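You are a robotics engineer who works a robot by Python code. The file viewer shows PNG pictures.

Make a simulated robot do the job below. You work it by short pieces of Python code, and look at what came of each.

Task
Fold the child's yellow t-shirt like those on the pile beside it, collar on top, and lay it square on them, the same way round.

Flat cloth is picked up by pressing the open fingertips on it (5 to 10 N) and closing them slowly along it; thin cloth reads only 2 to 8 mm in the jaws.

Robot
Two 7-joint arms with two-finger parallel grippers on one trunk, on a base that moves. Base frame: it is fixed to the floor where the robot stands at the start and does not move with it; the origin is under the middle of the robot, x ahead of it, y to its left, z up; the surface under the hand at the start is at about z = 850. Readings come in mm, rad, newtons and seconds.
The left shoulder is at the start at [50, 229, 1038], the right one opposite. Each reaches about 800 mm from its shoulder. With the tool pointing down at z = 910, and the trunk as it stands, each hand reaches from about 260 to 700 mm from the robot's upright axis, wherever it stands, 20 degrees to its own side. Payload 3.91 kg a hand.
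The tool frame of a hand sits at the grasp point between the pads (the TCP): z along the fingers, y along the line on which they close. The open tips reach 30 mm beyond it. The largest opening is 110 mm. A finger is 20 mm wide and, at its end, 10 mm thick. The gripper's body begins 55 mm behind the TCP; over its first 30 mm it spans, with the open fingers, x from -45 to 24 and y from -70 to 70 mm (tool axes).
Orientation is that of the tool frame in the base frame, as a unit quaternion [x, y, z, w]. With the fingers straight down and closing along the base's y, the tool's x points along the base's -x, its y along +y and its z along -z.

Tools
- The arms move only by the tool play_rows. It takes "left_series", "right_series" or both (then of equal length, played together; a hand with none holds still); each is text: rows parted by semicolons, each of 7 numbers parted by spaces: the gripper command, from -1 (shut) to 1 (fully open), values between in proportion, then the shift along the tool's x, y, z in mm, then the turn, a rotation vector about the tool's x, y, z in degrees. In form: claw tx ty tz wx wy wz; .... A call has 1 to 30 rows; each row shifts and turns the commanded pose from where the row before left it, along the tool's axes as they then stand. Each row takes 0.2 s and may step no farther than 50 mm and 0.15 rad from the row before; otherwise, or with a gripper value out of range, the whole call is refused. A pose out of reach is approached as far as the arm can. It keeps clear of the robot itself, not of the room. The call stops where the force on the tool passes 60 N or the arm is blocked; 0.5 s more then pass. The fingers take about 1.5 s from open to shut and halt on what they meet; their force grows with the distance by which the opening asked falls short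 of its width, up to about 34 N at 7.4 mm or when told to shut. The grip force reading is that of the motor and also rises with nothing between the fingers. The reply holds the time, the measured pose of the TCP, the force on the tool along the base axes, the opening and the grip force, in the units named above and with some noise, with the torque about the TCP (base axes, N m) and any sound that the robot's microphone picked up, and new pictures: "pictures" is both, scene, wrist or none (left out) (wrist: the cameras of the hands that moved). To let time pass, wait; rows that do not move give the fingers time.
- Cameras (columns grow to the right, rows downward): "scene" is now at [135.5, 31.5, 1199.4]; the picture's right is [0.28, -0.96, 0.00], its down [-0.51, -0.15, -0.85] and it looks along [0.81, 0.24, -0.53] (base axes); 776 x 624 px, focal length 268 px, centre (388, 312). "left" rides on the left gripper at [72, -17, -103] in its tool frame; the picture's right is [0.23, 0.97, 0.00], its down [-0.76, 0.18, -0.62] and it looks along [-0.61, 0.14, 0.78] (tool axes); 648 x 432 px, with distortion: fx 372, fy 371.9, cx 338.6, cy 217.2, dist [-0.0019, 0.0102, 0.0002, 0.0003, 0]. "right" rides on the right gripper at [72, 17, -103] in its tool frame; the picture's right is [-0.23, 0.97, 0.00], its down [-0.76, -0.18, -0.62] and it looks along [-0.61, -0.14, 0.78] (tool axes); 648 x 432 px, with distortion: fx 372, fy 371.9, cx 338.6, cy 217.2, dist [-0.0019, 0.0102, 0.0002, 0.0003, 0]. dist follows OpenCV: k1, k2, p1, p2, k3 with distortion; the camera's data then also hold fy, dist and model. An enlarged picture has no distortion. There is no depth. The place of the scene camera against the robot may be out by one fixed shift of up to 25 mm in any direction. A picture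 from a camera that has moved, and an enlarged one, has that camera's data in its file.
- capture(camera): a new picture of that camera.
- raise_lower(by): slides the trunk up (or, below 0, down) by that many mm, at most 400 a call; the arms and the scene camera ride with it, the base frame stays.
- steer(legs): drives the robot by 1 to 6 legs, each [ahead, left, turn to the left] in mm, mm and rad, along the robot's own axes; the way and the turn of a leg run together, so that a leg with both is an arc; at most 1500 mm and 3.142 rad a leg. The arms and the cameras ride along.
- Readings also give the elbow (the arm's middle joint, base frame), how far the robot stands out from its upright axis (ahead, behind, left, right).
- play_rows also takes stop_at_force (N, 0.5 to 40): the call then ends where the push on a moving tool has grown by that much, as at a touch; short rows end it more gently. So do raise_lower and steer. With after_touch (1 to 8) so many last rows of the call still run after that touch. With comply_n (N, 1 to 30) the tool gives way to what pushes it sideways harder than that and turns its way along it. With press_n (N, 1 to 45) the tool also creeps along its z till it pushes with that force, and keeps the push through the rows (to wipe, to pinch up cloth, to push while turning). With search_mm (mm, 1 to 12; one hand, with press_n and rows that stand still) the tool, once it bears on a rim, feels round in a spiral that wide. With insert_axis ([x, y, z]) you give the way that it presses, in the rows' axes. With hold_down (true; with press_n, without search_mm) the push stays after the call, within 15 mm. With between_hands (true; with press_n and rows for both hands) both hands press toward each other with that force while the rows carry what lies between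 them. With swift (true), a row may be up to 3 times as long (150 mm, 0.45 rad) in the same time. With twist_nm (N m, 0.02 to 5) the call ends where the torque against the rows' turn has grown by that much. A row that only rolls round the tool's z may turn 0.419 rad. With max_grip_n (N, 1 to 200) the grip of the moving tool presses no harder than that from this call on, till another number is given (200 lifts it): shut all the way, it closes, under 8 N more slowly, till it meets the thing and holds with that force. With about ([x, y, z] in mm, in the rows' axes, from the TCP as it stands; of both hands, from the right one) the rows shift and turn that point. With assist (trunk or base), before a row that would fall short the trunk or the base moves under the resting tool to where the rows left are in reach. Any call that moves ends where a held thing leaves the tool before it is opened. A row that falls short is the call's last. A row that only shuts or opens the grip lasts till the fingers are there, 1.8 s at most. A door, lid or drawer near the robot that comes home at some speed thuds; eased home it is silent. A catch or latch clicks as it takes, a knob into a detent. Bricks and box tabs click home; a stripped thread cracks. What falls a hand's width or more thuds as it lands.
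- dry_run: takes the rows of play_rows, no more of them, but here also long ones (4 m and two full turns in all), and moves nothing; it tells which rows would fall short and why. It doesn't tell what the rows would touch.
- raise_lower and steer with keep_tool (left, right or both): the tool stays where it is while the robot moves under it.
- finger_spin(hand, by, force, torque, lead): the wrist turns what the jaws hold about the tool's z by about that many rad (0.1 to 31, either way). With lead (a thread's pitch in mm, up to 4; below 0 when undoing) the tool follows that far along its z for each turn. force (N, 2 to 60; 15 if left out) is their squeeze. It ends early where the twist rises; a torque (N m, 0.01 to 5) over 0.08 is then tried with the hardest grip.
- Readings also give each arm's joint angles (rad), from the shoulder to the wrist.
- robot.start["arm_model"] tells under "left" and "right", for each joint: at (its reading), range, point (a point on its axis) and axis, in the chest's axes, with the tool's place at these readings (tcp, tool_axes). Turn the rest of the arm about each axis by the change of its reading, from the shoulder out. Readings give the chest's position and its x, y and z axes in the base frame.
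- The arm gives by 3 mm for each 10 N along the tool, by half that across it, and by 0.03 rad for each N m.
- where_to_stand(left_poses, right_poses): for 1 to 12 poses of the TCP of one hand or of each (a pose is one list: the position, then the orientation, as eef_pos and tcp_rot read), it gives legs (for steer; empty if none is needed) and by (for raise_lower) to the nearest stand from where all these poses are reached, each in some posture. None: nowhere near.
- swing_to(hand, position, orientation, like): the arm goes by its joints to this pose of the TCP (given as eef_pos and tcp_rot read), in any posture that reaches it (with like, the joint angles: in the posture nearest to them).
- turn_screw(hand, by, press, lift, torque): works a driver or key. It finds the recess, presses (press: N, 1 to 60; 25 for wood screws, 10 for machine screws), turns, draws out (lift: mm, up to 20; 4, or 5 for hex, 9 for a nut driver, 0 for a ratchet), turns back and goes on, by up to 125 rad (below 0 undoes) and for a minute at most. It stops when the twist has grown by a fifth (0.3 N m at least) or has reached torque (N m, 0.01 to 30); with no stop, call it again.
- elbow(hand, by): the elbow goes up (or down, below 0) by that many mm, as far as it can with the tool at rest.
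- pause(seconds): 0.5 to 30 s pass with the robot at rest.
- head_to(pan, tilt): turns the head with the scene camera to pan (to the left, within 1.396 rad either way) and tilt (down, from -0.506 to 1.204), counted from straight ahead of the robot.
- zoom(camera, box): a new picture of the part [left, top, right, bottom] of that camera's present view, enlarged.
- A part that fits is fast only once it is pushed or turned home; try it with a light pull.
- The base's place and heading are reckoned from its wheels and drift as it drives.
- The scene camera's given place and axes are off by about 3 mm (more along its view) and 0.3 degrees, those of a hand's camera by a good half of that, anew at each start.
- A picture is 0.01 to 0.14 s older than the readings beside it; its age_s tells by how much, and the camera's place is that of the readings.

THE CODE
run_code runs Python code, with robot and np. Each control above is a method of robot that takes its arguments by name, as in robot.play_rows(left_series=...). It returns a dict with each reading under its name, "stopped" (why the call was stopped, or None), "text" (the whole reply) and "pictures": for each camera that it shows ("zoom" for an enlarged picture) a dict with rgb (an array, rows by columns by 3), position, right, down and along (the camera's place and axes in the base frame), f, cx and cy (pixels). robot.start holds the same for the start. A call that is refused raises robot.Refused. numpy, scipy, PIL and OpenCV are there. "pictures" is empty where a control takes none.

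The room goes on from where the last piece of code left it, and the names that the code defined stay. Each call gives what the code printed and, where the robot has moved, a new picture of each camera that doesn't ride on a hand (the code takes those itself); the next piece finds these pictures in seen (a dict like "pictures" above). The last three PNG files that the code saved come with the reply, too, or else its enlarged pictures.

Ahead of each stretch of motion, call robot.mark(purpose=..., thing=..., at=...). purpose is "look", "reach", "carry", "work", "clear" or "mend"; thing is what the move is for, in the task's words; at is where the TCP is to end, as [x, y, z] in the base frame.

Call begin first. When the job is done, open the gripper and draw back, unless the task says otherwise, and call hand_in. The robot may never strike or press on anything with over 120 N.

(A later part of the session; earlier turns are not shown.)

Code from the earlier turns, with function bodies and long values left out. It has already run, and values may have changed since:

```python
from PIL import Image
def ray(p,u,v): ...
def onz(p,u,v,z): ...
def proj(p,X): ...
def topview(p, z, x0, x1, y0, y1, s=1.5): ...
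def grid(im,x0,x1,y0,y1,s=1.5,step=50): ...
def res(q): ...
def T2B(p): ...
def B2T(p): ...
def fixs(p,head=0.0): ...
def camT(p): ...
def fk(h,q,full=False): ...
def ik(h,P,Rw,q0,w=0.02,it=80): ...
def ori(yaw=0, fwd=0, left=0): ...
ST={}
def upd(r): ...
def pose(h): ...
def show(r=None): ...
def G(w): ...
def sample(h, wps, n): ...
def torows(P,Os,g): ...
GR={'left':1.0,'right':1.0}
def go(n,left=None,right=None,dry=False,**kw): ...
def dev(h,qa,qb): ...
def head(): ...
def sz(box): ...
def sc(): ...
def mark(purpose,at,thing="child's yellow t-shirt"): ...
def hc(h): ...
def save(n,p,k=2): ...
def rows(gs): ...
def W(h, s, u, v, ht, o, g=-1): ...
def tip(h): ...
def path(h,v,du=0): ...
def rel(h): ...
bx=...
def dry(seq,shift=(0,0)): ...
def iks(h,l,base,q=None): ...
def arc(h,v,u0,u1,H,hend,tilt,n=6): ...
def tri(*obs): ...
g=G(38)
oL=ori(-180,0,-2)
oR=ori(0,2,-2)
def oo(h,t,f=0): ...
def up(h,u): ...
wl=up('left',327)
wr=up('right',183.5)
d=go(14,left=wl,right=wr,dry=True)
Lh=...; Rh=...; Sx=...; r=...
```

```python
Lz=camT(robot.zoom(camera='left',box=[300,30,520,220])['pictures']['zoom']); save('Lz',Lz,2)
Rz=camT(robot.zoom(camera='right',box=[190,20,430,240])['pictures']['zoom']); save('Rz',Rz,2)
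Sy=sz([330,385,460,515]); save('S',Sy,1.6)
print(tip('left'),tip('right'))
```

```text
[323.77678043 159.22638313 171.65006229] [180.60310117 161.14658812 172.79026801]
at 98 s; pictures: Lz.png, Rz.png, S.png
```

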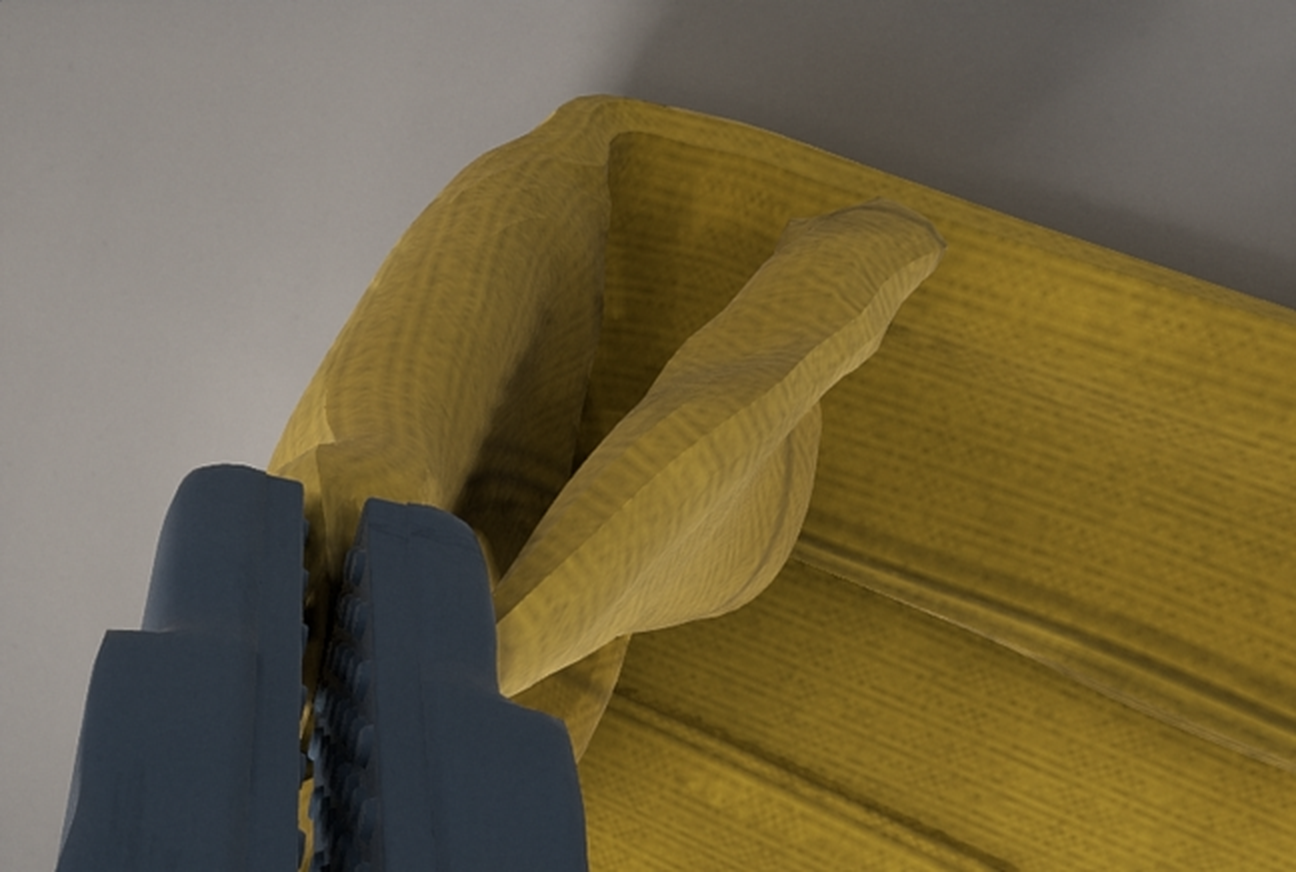

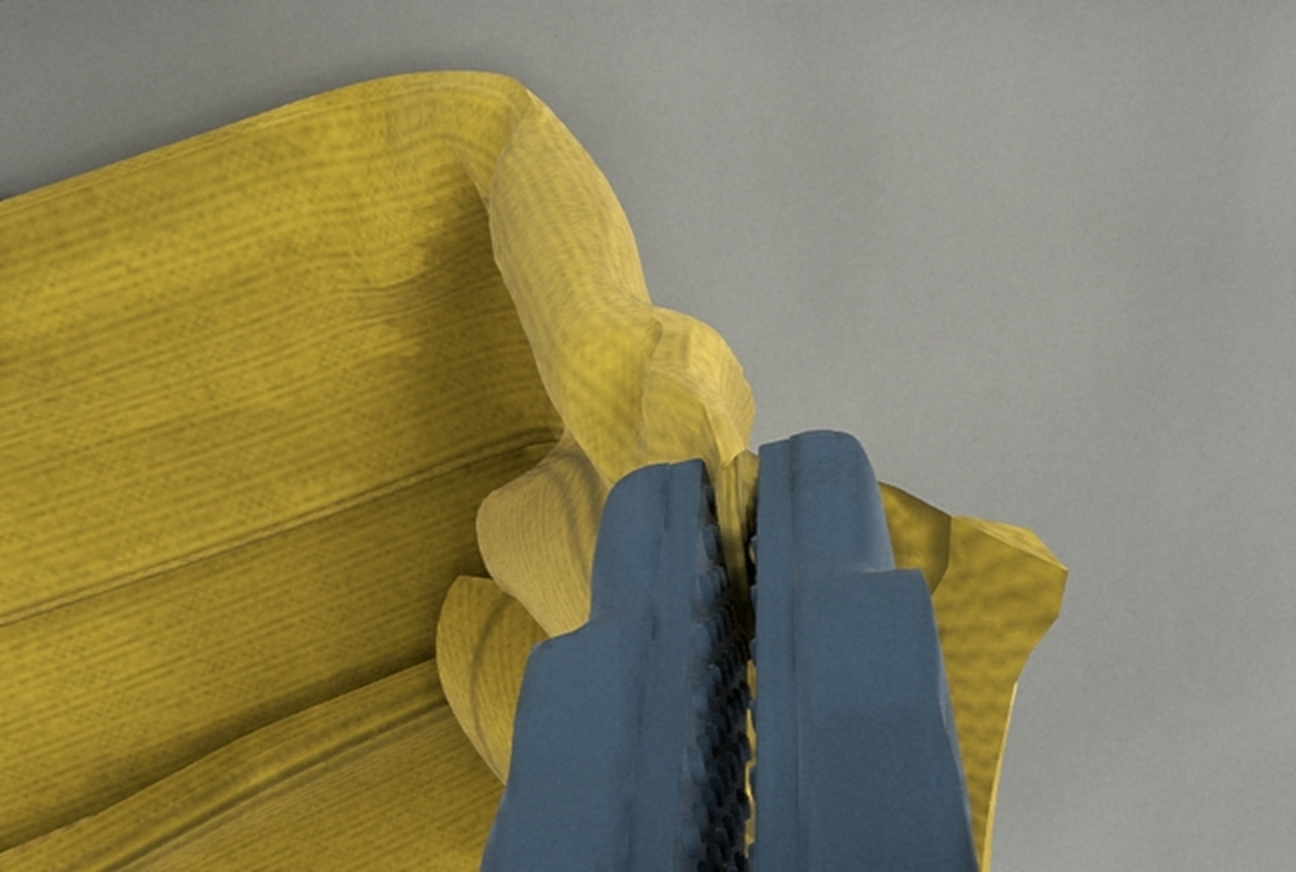

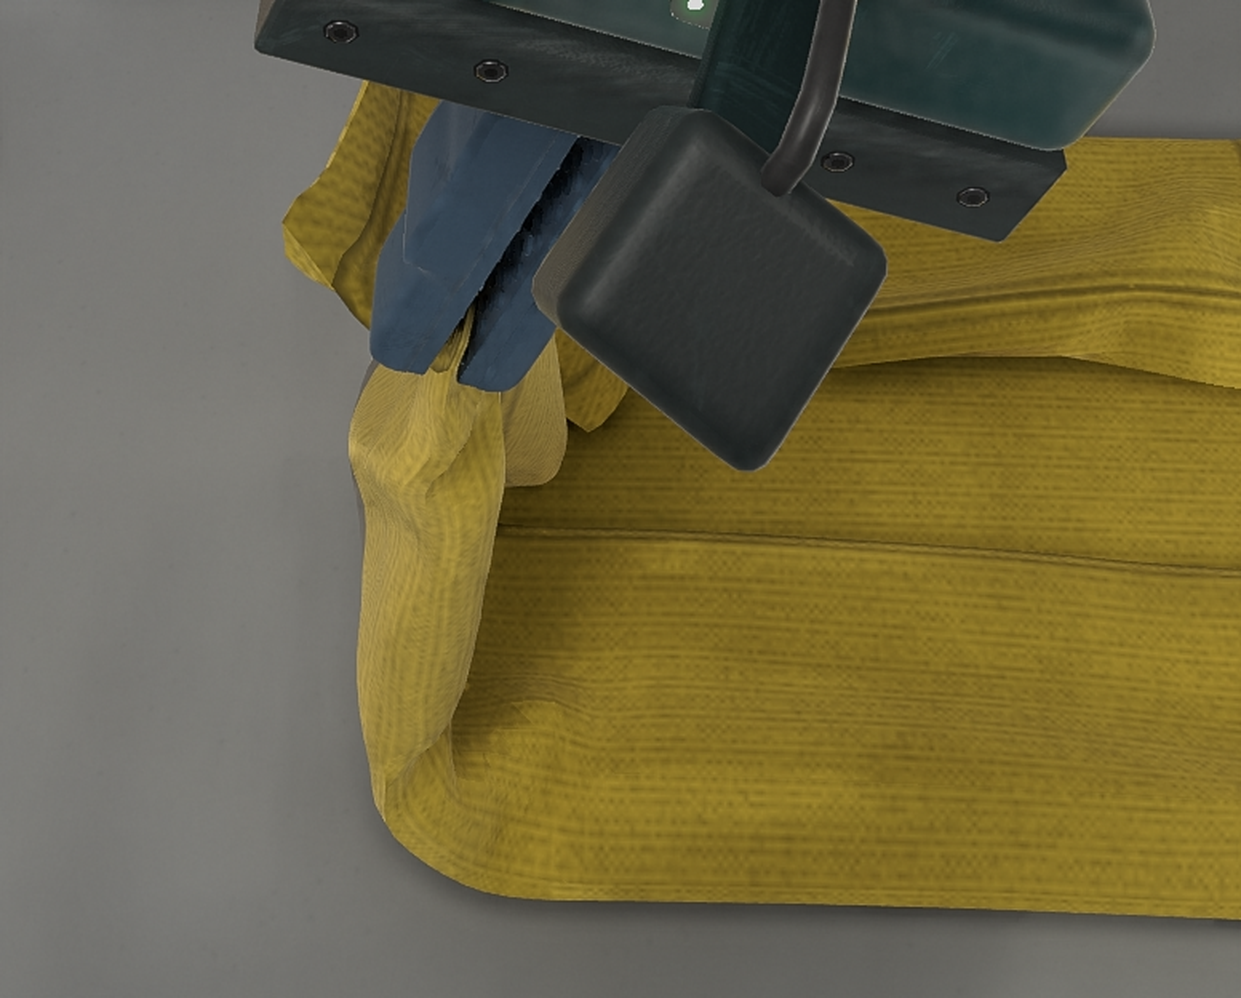

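```python
for n,(u,v) in dict(tip=(943,245),tip2=(880,200),tip3=(790,222),root=(500,695),cuffmid=(820,420),cufflow=(740,608),foldcorner=(600,96)).items():
    print(n,[onz(Lz,u/2,v/2,z).round().tolist() for z in (865,890,915,940,965)])
for n,(u,v) in dict(cufflowR=(457,577),cuff2=(437,650),s1=(478,530),s1b=(545,638)).items():
    print(n,[onz(Rz,u/2,v/2,z).round().tolist() for z in (865,890,915,940,965)])
print(tri((Rz,457/2,577/2),(Sy,588/1.6,430/1.6)))
```

```text
tip [[330.0, 120.0, 865.0], [336.0, 120.0, 890.0], [342.0, 121.0, 915.0], [348.0, 121.0, 940.0], [354.0, 122.0, 965.0]]
tip2 [[333.0, 131.0, 865.0], [339.0, 131.0, 890.0], [344.0, 130.0, 915.0], [350.0, 130.0, 940.0], [356.0, 129.0, 965.0]]
tip3 [[326.0, 143.0, 865.0], [332.0, 141.0, 890.0], [338.0, 140.0, 915.0], [345.0, 138.0, 940.0], [351.0, 136.0, 965.0]]
root [[227.0, 161.0, 865.0], [242.0, 158.0, 890.0], [257.0, 154.0, 915.0], [272.0, 151.0, 940.0], [287.0, 148.0, 965.0]]
cuffmid [[299.0, 126.0, 865.0], [307.0, 126.0, 890.0], [316.0, 126.0, 915.0], [325.0, 126.0, 940.0], [333.0, 126.0, 965.0]]
cufflow [[262.0, 126.0, 865.0], [274.0, 126.0, 890.0], [286.0, 126.0, 915.0], [298.0, 126.0, 940.0], [310.0, 125.0, 965.0]]
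foldcorner [[334.0, 178.0, 865.0], [339.0, 173.0, 890.0], [345.0, 168.0, 915.0], [350.0, 164.0, 940.0], [356.0, 159.0, 965.0]]
cufflowR [[259.0, 136.0, 865.0], [246.0, 135.0, 890.0], [233.0, 135.0, 915.0], [220.0, 134.0, 940.0], [206.0, 134.0, 965.0]]
cuff2 [[274.0, 126.0, 865.0], [260.0, 126.0, 890.0], [245.0, 126.0, 915.0], [231.0, 126.0, 940.0], [216.0, 127.0, 965.0]]
s1 [[251.0, 144.0, 865.0], [238.0, 143.0, 890.0], [226.0, 141.0, 915.0], [213.0, 140.0, 940.0], [201.0, 139.0, 965.0]]
s1b [[282.0, 149.0, 865.0], [267.0, 147.0, 890.0], [252.0, 145.0, 915.0], [236.0, 144.0, 940.0], [221.0, 142.0, 965.0]]
(array([299.9, 136.4, 786. ]), array([1.8, 1.8]))
at 98 s; pictures: none, as the robot has not moved
```

```python
mark('work',pose('left')[0])
r=robot.steer(legs=[[0,-205,0]],keep_tool='both'); show(r); print(B2T(ST['chest position']),ST['robot x, y, heading'],tip('left'),tip('right'))
def dn(h,u): return [W(h,0.5,u,100,168,oo(h,28)),W(h,1,u,45,138,oo(h,34))]
wl=dn('left',322); wr=dn('right',178.5)
d=go(8,left=wl,right=wr,dry=True)
if 'every row' in d['text'] and r['stopped'] is None:
    mark('work',wl[-1][1])
    r=go(8,left=wl,right=wr)
    Lh,Rh=hc('left'),hc('right'); save('L',Lh); save('R',Rh)
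    Sx=sz([170,330,470,560]); save('S',Sx,1.5)
```

```text
stopped: None clock 102.6
left T [ 324.7  147.7 1046.5] z [-0.01  0.38 -0.92] y [-0.   -0.92 -0.38] F [0.4, 0.2, -0.3] w 3.8 g 7.0 q [ 2.01  0.51 -2.08  1.69  1.74 -1.61 -2.1 ] el [ 158.  311. 1303.]
right T [ 181.2  149.1 1054.5] z [ 0.03  0.37 -0.93] y [0.   0.93 0.37] F [0.7, 0.4, 0.7] w 4.1 g 34.0 q [ 1.76 -0.14 -1.61  1.59 -1.48  1.13 -1.38] el [ 202. -220. 1249.]
[-147.00959973  -55.53413443 1192.6       ] [354.5, -72.3, 0.117] [324.48708331 159.19867935 171.07268043] [182.16945249 160.29836786 172.06795509]
every row is in reach
stopped: None clock 104.8
left T [ 321.7   27.7 1011. ] z [-0.    0.56 -0.83] y [ 0.01 -0.83 -0.56] F [0.4, 0.4, -0.2] w 3.8 g 6.5 q [ 1.88  0.06 -2.07  1.41  1.77 -1.73 -1.92] el [ 201.  174. 1277.]
right T [ 177.5   28.2 1017.4] z [ 0.04  0.56 -0.83] y [0.   0.83 0.56] F [0.9, 0.8, 1.2] w 4.1 g 34.0 q [ 1.63  0.36 -1.69  2.1  -1.74  0.89 -1.32] el [ 200. -375. 1208.]
at 105 s; pictures: scene, L.png, R.png, S.png
```

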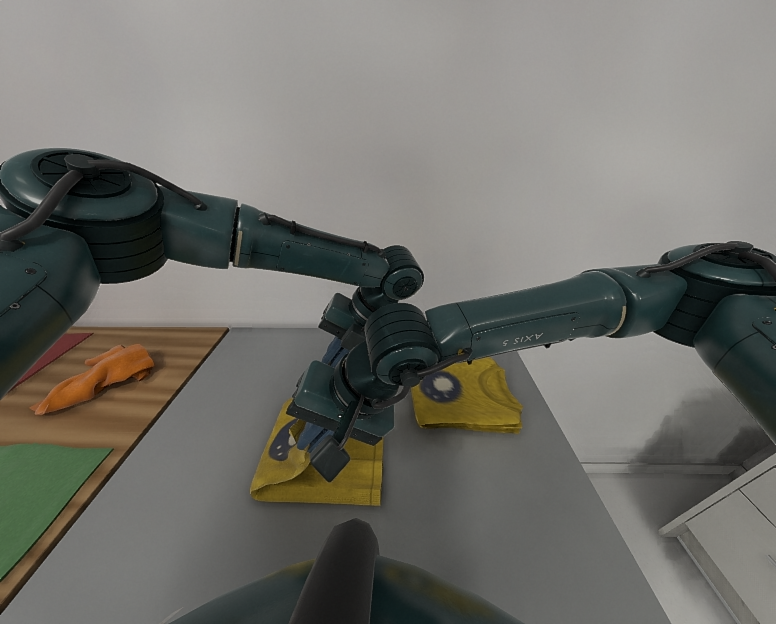

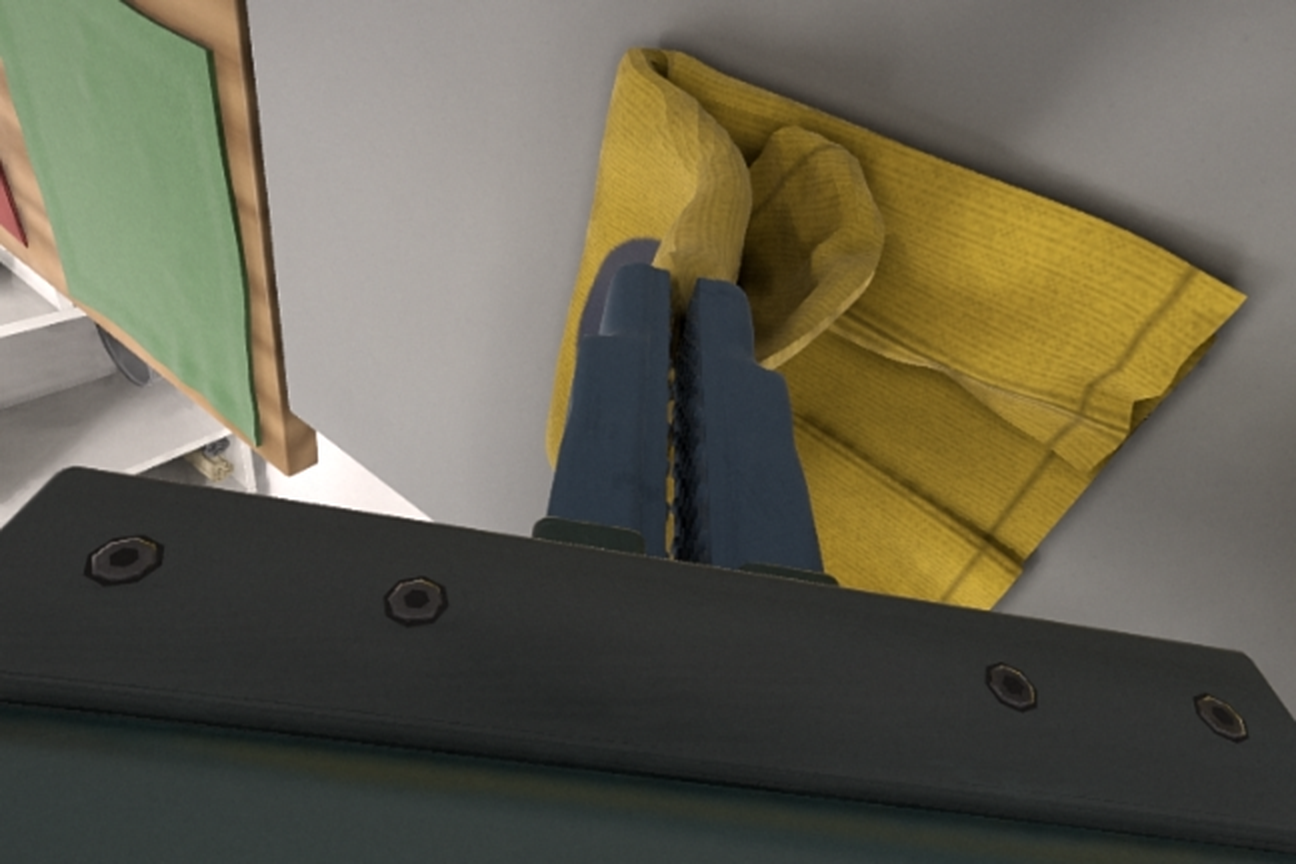

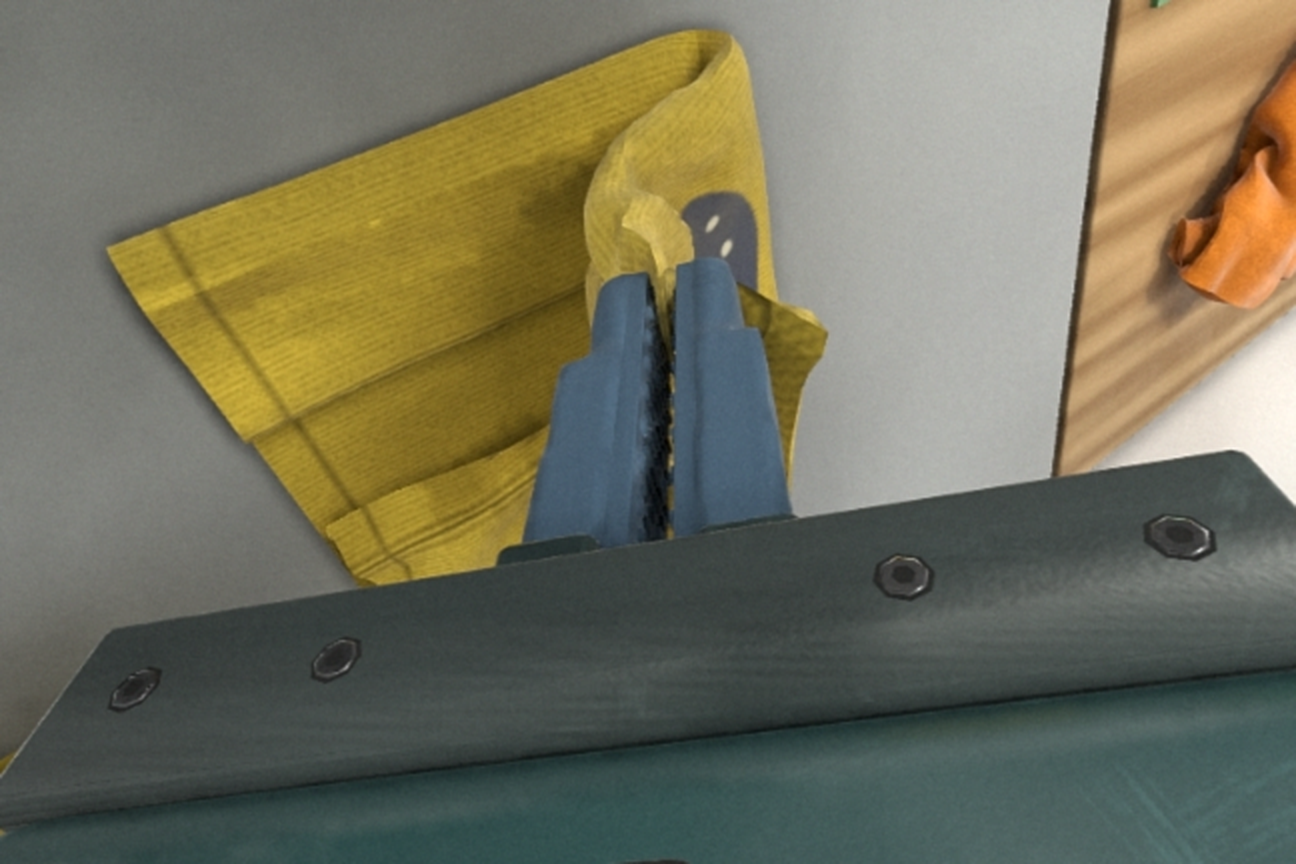

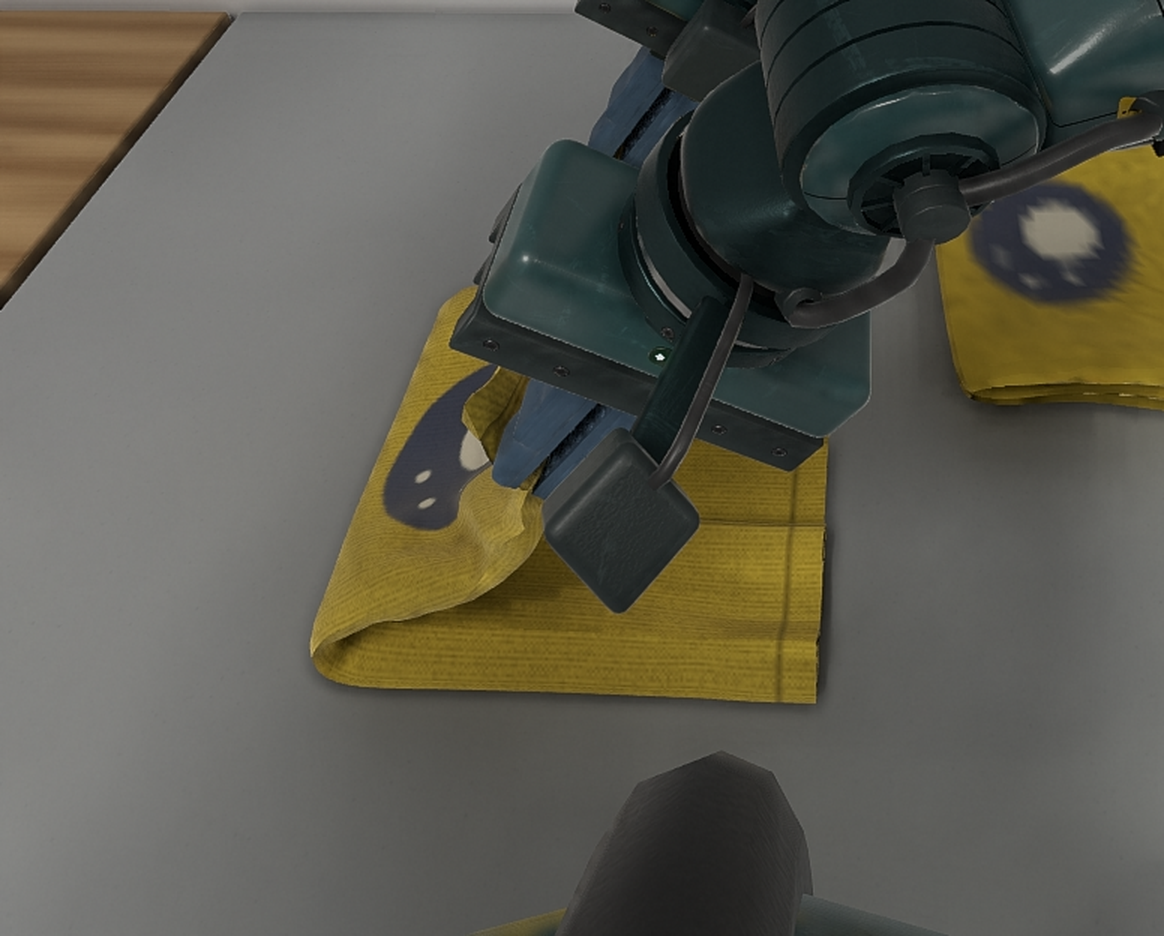

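```python
cn=onz(Rh,108/2,248/2,862); cf=onz(Lh,1246/2,296/2,858)
print('near hem corner',cn.round(1),'far',cf.round(1),'scene',onz(Sx,816/1.5,703/1.5,858).round(1),'fold',onz(Sx,311/1.5,655/1.5,868).round(1))
print('sleeve',onz(Lh,795/2,127/2,868).round(1),onz(Lh,870/2,190/2,875).round(1))
def dn2(h,u): return [W(h,0.45,u,2,92,oo(h,39)),W(h,0.8,u-0.5,-20,50,oo(h,44))]
wl=dn2('left',321)+[W('left',1,320.5,-25,32,oo('left',45))]; wr=dn2('right',177.5)+[W('right',1,177,-25,32,oo('right',45))]
d=go(10,left=wl,right=wr,dry=True)
if 'every row' in d['text'] and abs(cn[1]+57)<10:
    mark('work',wl[-1][1])
    r=go(10,left=wl,right=wr)
    Lh,Rh=hc('left'),hc('right'); save('L',Lh); save('R',Rh)
    Sx=sz([200,360,460,560]); save('S',Sx,1.5)
```

```text
near hem corner [157.9 -50.3 862. ] far [335.5 -57.4 858. ] scene [152.8 -52.9 858. ] fold [165.6 153.5 868. ]
sleeve [332.1  80.5 868. ] [325.7  47.4 875. ]
every row is in reach
stopped: None clock 107.5
left T [319.9 -45.9 900.9] z [-0.    0.71 -0.71] y [-0.   -0.71 -0.71] F [0.4, 0.2, -0.2] w 3.8 g 6.6 q [ 1.52 -0.34 -2.19  0.88  1.64 -1.81 -1.97] el [ 189.   56. 1168.]
right T [175.9 -45.6 907.3] z [ 0.03  0.71 -0.71] y [0.   0.71 0.71] F [1.5, 1.2, 1.8] w 4.1 g 34.0 q [ 1.34  0.69 -1.88  2.16 -2.04  0.52 -1.54] el [ 147. -466. 1128.]
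at 107 s; pictures: scene, L.png, R.png, S.png
```

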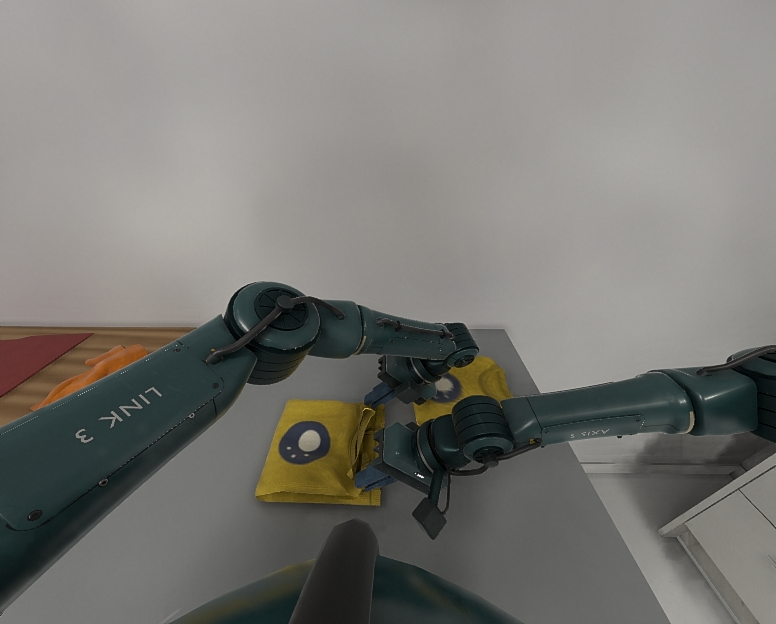

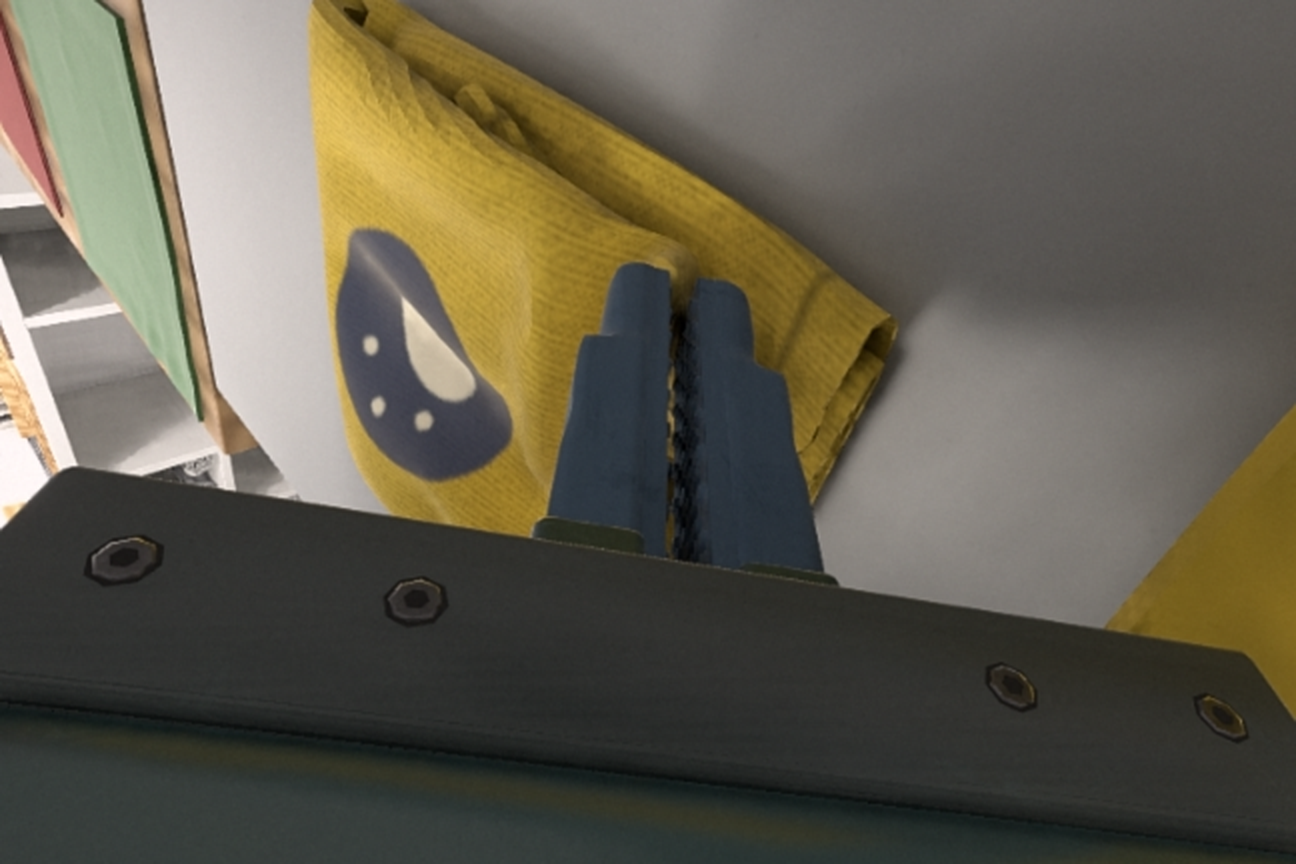

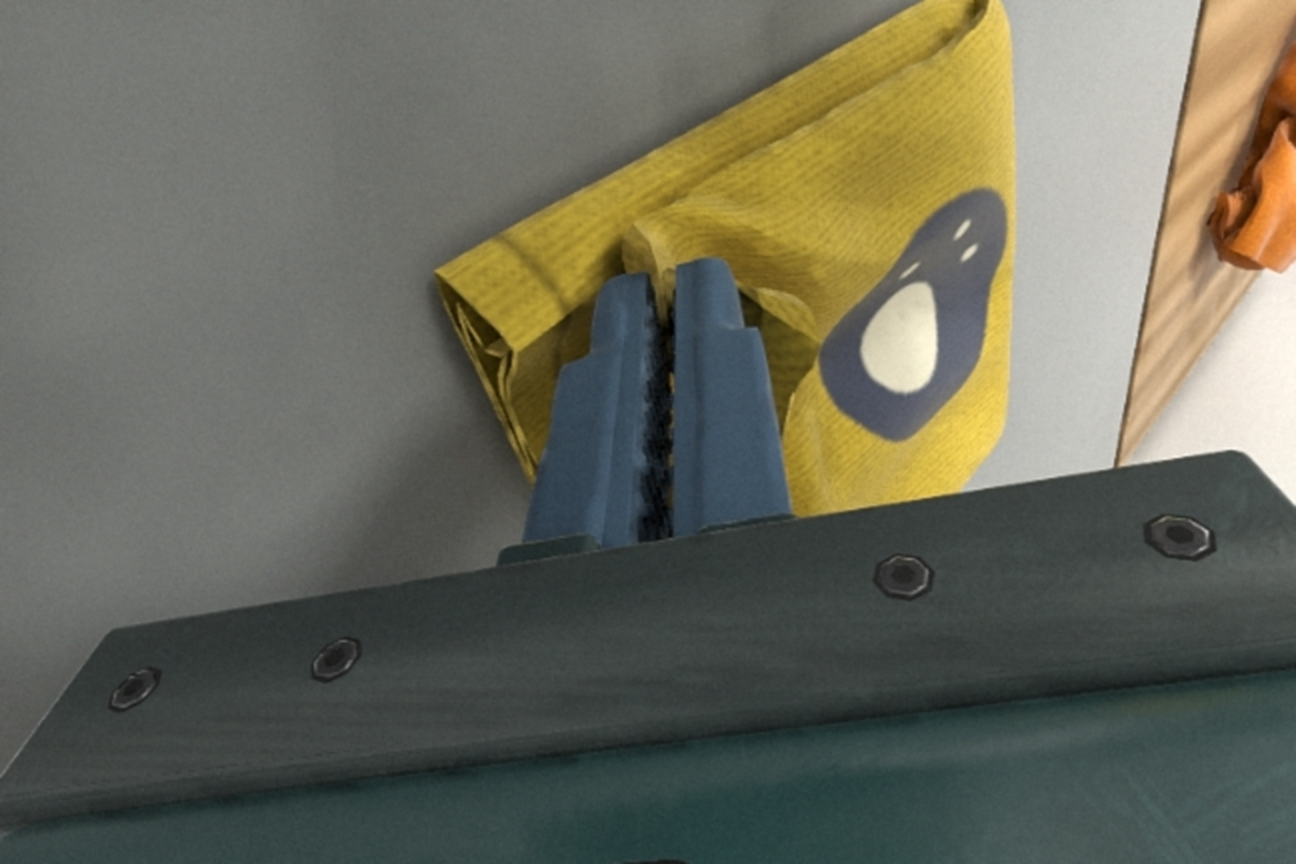

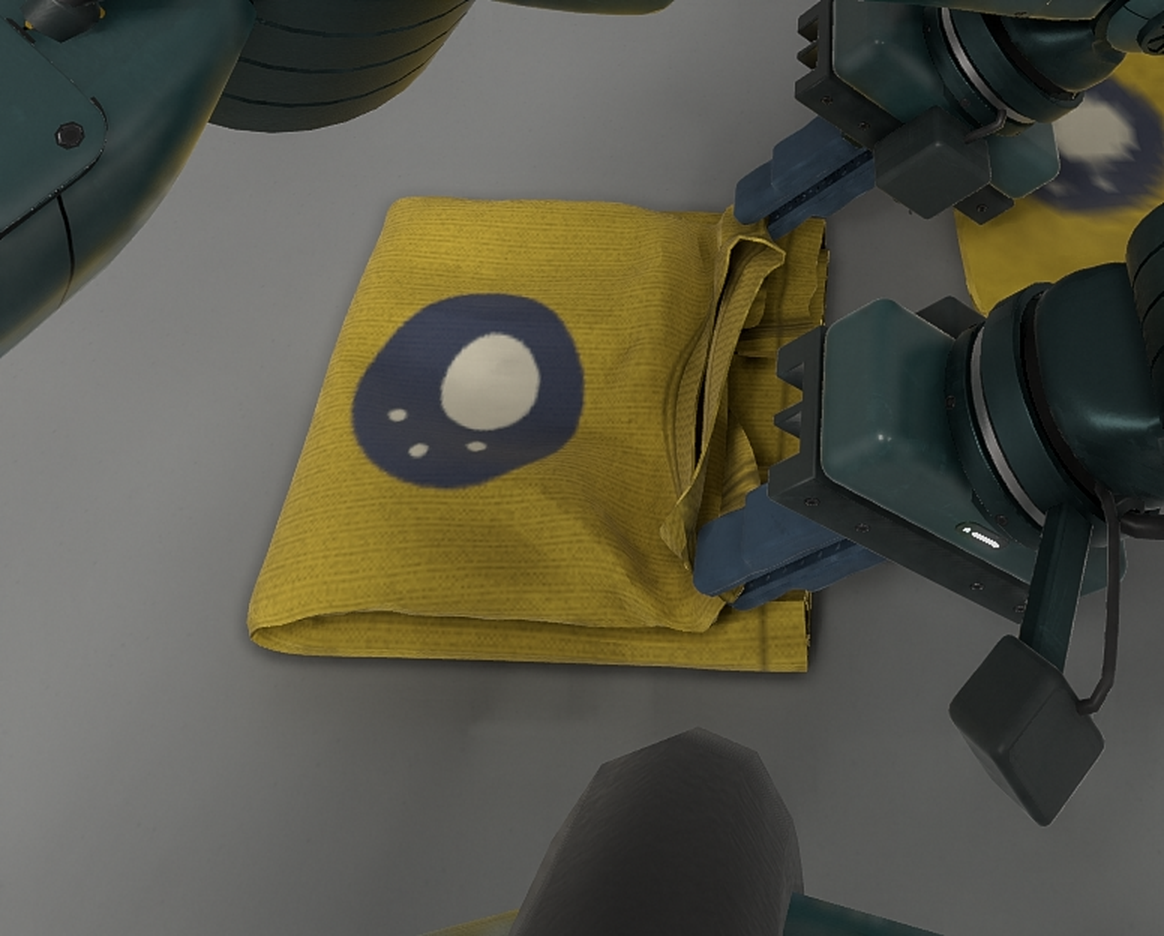

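```python
k=1.5
print('dot1',tri((Sx,398/k,415/k),(Lh,371/2,345/2),(Rh,968/2,252/2)))
print('dot2',tri((Sx,419/k,450/k),(Lh,378/2,406/2),(Rh,962/2,229/2)))
print('dot3',tri((Sx,477/k,446/k),(Lh,423/2,421/2),(Rh,910/2,270/2)))
print('disk',tri((Sx,490/k,382/k),(Lh,437/2,355/2),(Rh,900/2,340/2)))
print('hem',tri((Sx,807/k,670/k),(Rh,436/2,272/2)),tri((Sx,826/k,220/k),(Lh,893/2,317/2)))
bq=(110,400,-110,200)
Image.fromarray(np.hstack([grid(topview(Sx,z,*bq,s=2.4),*bq,s=2.4,step=25) for z in (857,875)])).save('top.png')
```

```text
dot1 (array([232.6, 107.4, 880.1]), array([2.9, 2.5, 2.4]))
dot2 (array([216.5,  93.6, 885.1]), array([2.7, 2.4, 2.3]))
dot3 (array([221.3,  73.8, 879.2]), array([2.7, 2.2, 2.2]))
disk (array([248.4,  74.5, 875.1]), array([4.3, 3.4, 2.8]))
hem (array([157.9, -52.9, 852.6]), array([2., 2.])) (array([334.8, -58.4, 863.6]), array([1.5, 1.5]))
at 107 s; pictures: top.png
```

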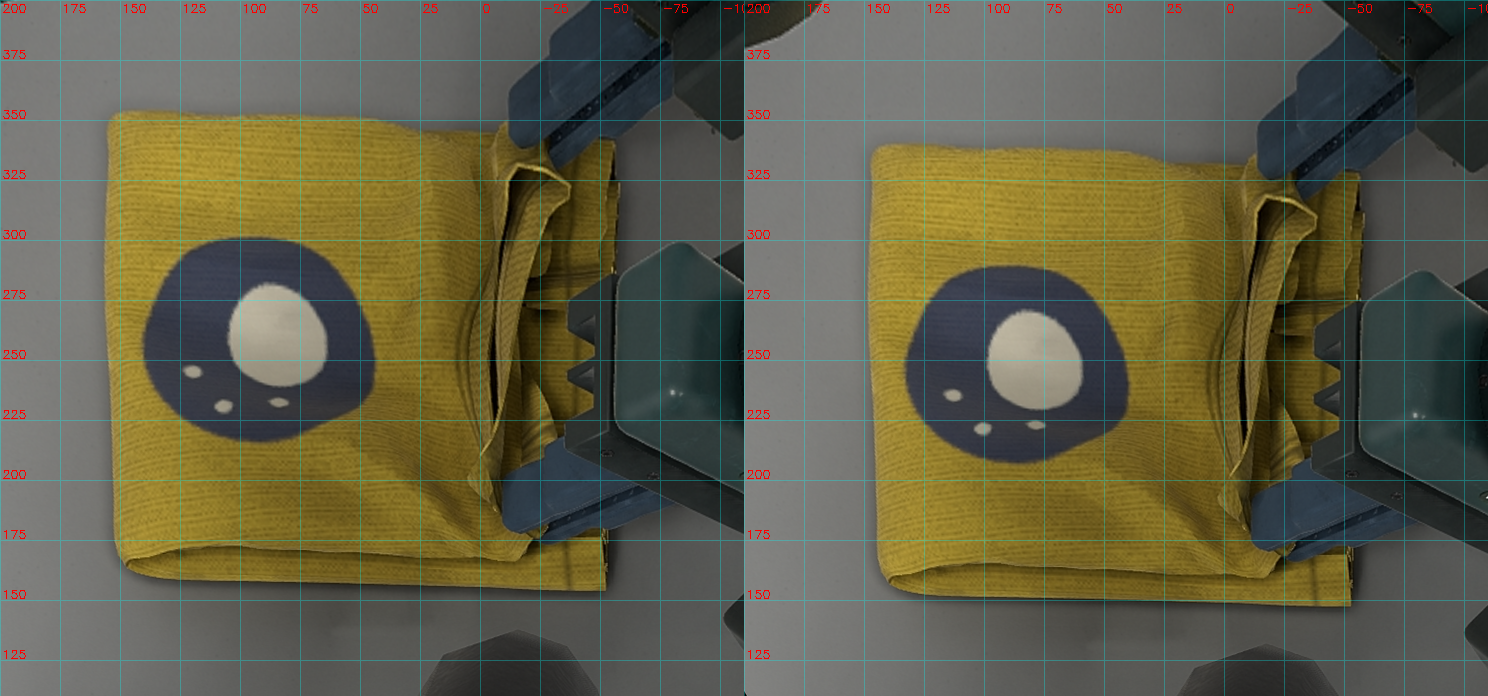

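```python
def rl(h,u): return [W(h,0.18,u,-31,33,oo(h,41),-1),W(h,0.45,u,-33,37,oo(h,39),G(20)),W(h,0.7,u,-52,62,oo(h,30),G(24)),W(h,1,u,-45,125,oo(h,12),G(30))]
wl=rl('left',320); wr=rl('right',176.5)
d=go(14,left=wl,right=wr,dry=True)
if 'every row' in d['text']:
    mark('clear',wl[-1][1])
    r=go(14,left=wl,right=wr)
    Lh,Rh=hc('left'),hc('right'); save('L',Lh); save('R',Rh)
    Sx=sz([200,360,460,560]); save('S',Sx,1.5)
```

```text
every row is in reach
stopped: None clock 110.7
left T [ 320.6  -51.8 1002.3] z [-0.    0.21 -0.98] y [-0.   -0.98 -0.21] F [0.4, 0.2, -0.6] w 28.7 g 0.0 q [ 1.77  0.08 -1.85  1.39  1.75 -1.55 -1.89] el [ 207.  181. 1248.]
right T [ 174.7  -52.2 1009.6] z [ 0.04  0.21 -0.98] y [0.   0.98 0.21] F [0.3, 0.2, 0.6] w 29.0 g 0.1 q [ 1.78  0.4  -1.76  2.14 -1.53  1.18 -1.4 ] el [ 191. -387. 1250.]
at 111 s; pictures: scene, L.png, R.png, S.png
```

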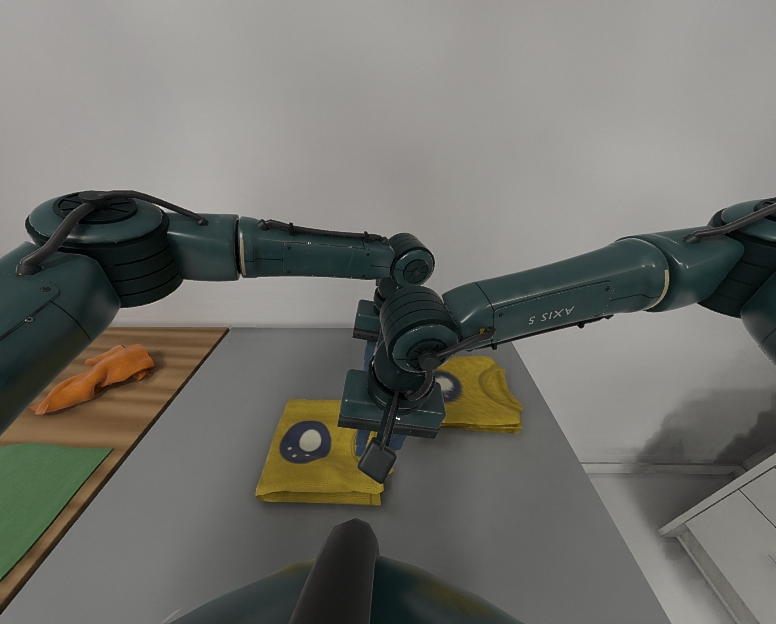

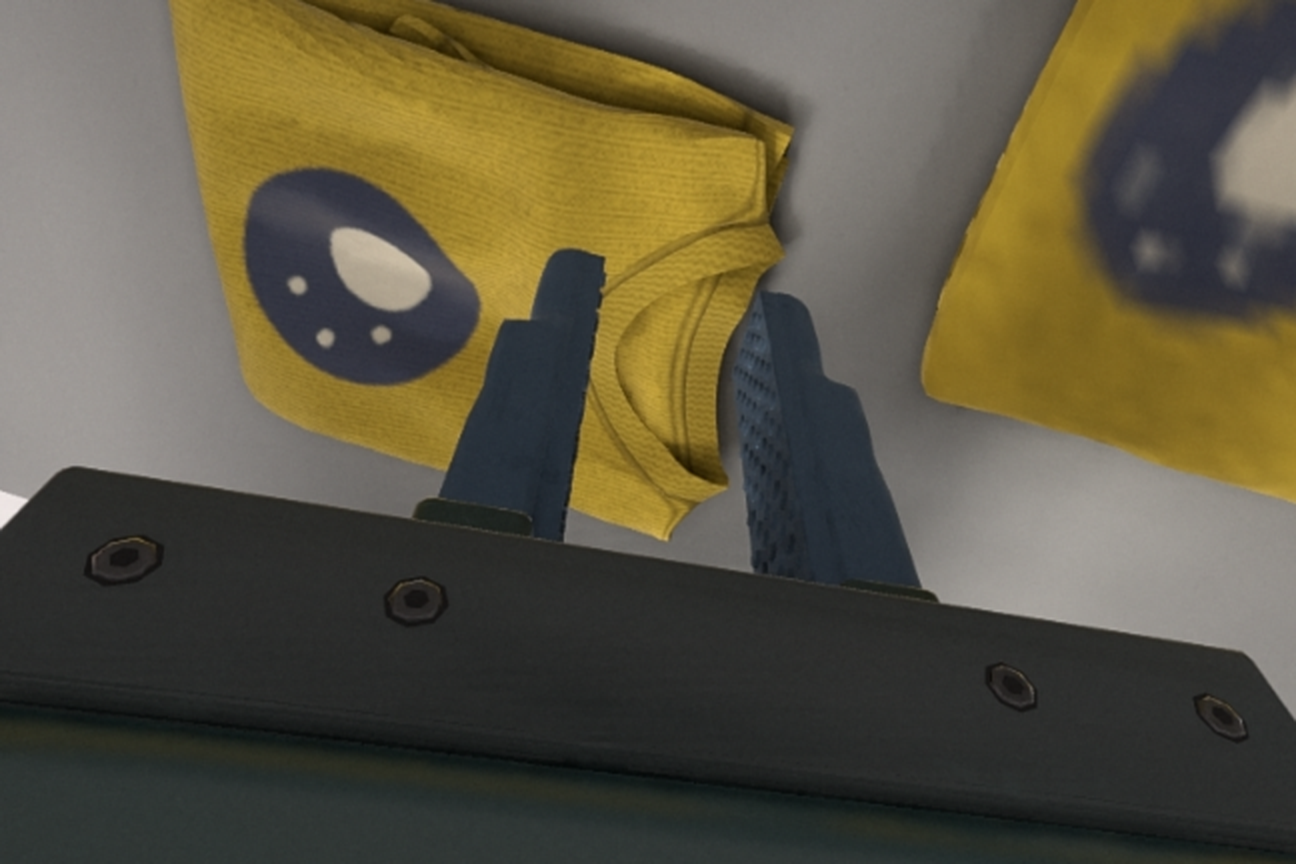

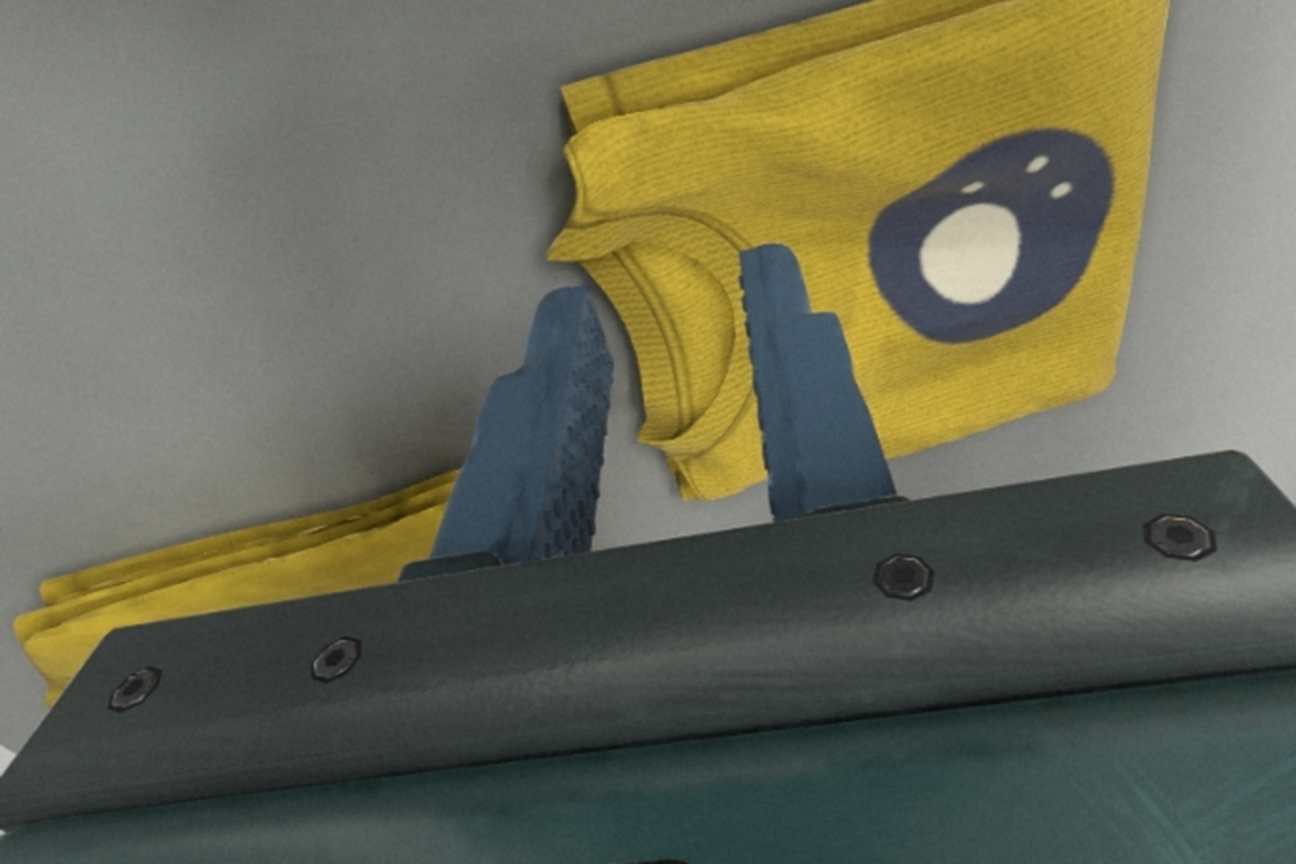

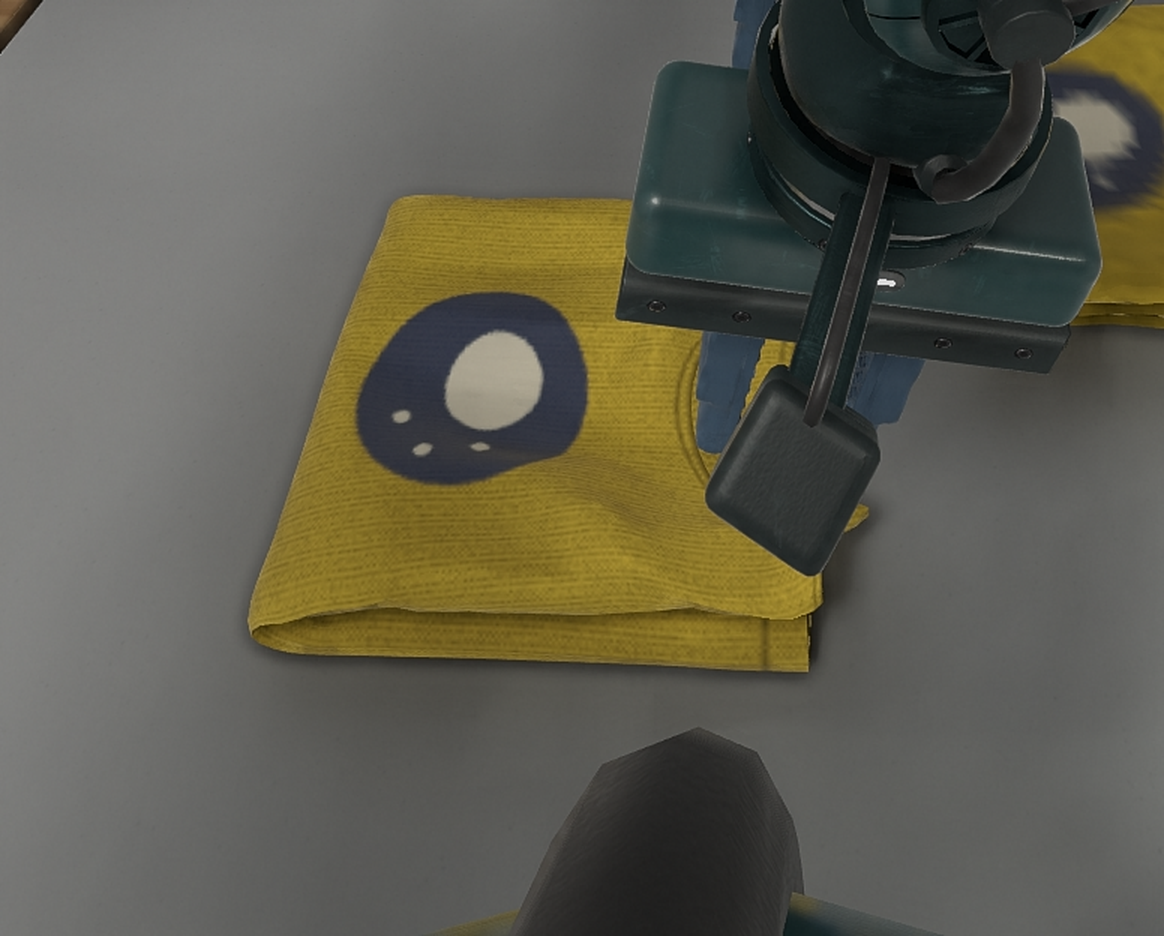

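```python
Lz=camT(robot.zoom(camera='left',box=[270,20,450,180])['pictures']['zoom']); save('Lz',Lz,1.5)
Rz=camT(robot.zoom(camera='right',box=[230,15,410,175])['pictures']['zoom']); save('Rz',Rz,1.5)
print('near hem',tri((Sx,808/k,670/k),(Rh,561/2,89/2)))
print('near shoulder',tri((Sx,820/k,606/k),(Rh,565/2,150/2),(Lh,668/2,541/2)))
print('near collar tip',tri((Sx,868/k,512/k),(Rh,548/2,260/2),(Lh,727/2,486/2)))
print('far shoulder',tri((Lh,760/2,138/2),(Rh,700/2,499/2)))
print('far hem',tri((Lh,794/2,127/2),(Rh,682/2,499/2)))
print('far collar tip',tri((Lh,783/2,256/2),(Rh,638/2,438/2)))
print('dots',tri((Lh,297/2,285/2),(Rh,1061/2,190/2)),tri((Lh,325/2,338/2),(Rh,1038/2,163/2)),tri((Lh,381/2,334/2),(Rh,973/2,188/2)))
S=sc()
for n,(u,v) in dict(cab_base=(660,533),cab_b2=(765,622),cab3=(776,462)).items(): print(n,onz(S,u,v,0).round(),onz(S,u,v,100).round())
bq=(110,520,-400,200)
Image.fromarray(np.hstack([grid(topview(p,z,*bq,s=1.5),*bq,s=1.5,step=50) for p,z in ((Lh,868),(Rh,875))])).save('top.png')
```

```text
near hem (array([171.1, -51.6, 808.8]), array([0.3, 0.3]))
near shoulder (array([166.4, -57.5, 883.8]), array([3.1, 3.3, 0.7]))
near collar tip (array([200.2, -74.1, 878.1]), array([3.2, 3.3, 0.1]))
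far shoulder (array([331.5, -48.1, 878. ]), array([0.3, 0.3]))
far hem (array([335.3, -56.2, 870.5]), array([0.2, 0.2]))
far collar tip (array([295.1, -65.7, 868.8]), array([0.1, 0.1]))
dots (array([234.4, 104.9, 884.1]), array([2.1, 2.1])) (array([218.5,  91.5, 889.5]), array([2.1, 2.1])) (array([223.6,  72.2, 882.9]), array([1.9, 1.9]))
cab_base [  370. -1160.     0.] [  341. -1079.   100.]
cab_b2 [  134. -1310.     0.] [  122. -1217.   100.]
cab3 [  651. -1959.     0.] [  601. -1818.   100.]
at 111 s; pictures: Lz.png, Rz.png, top.png
```

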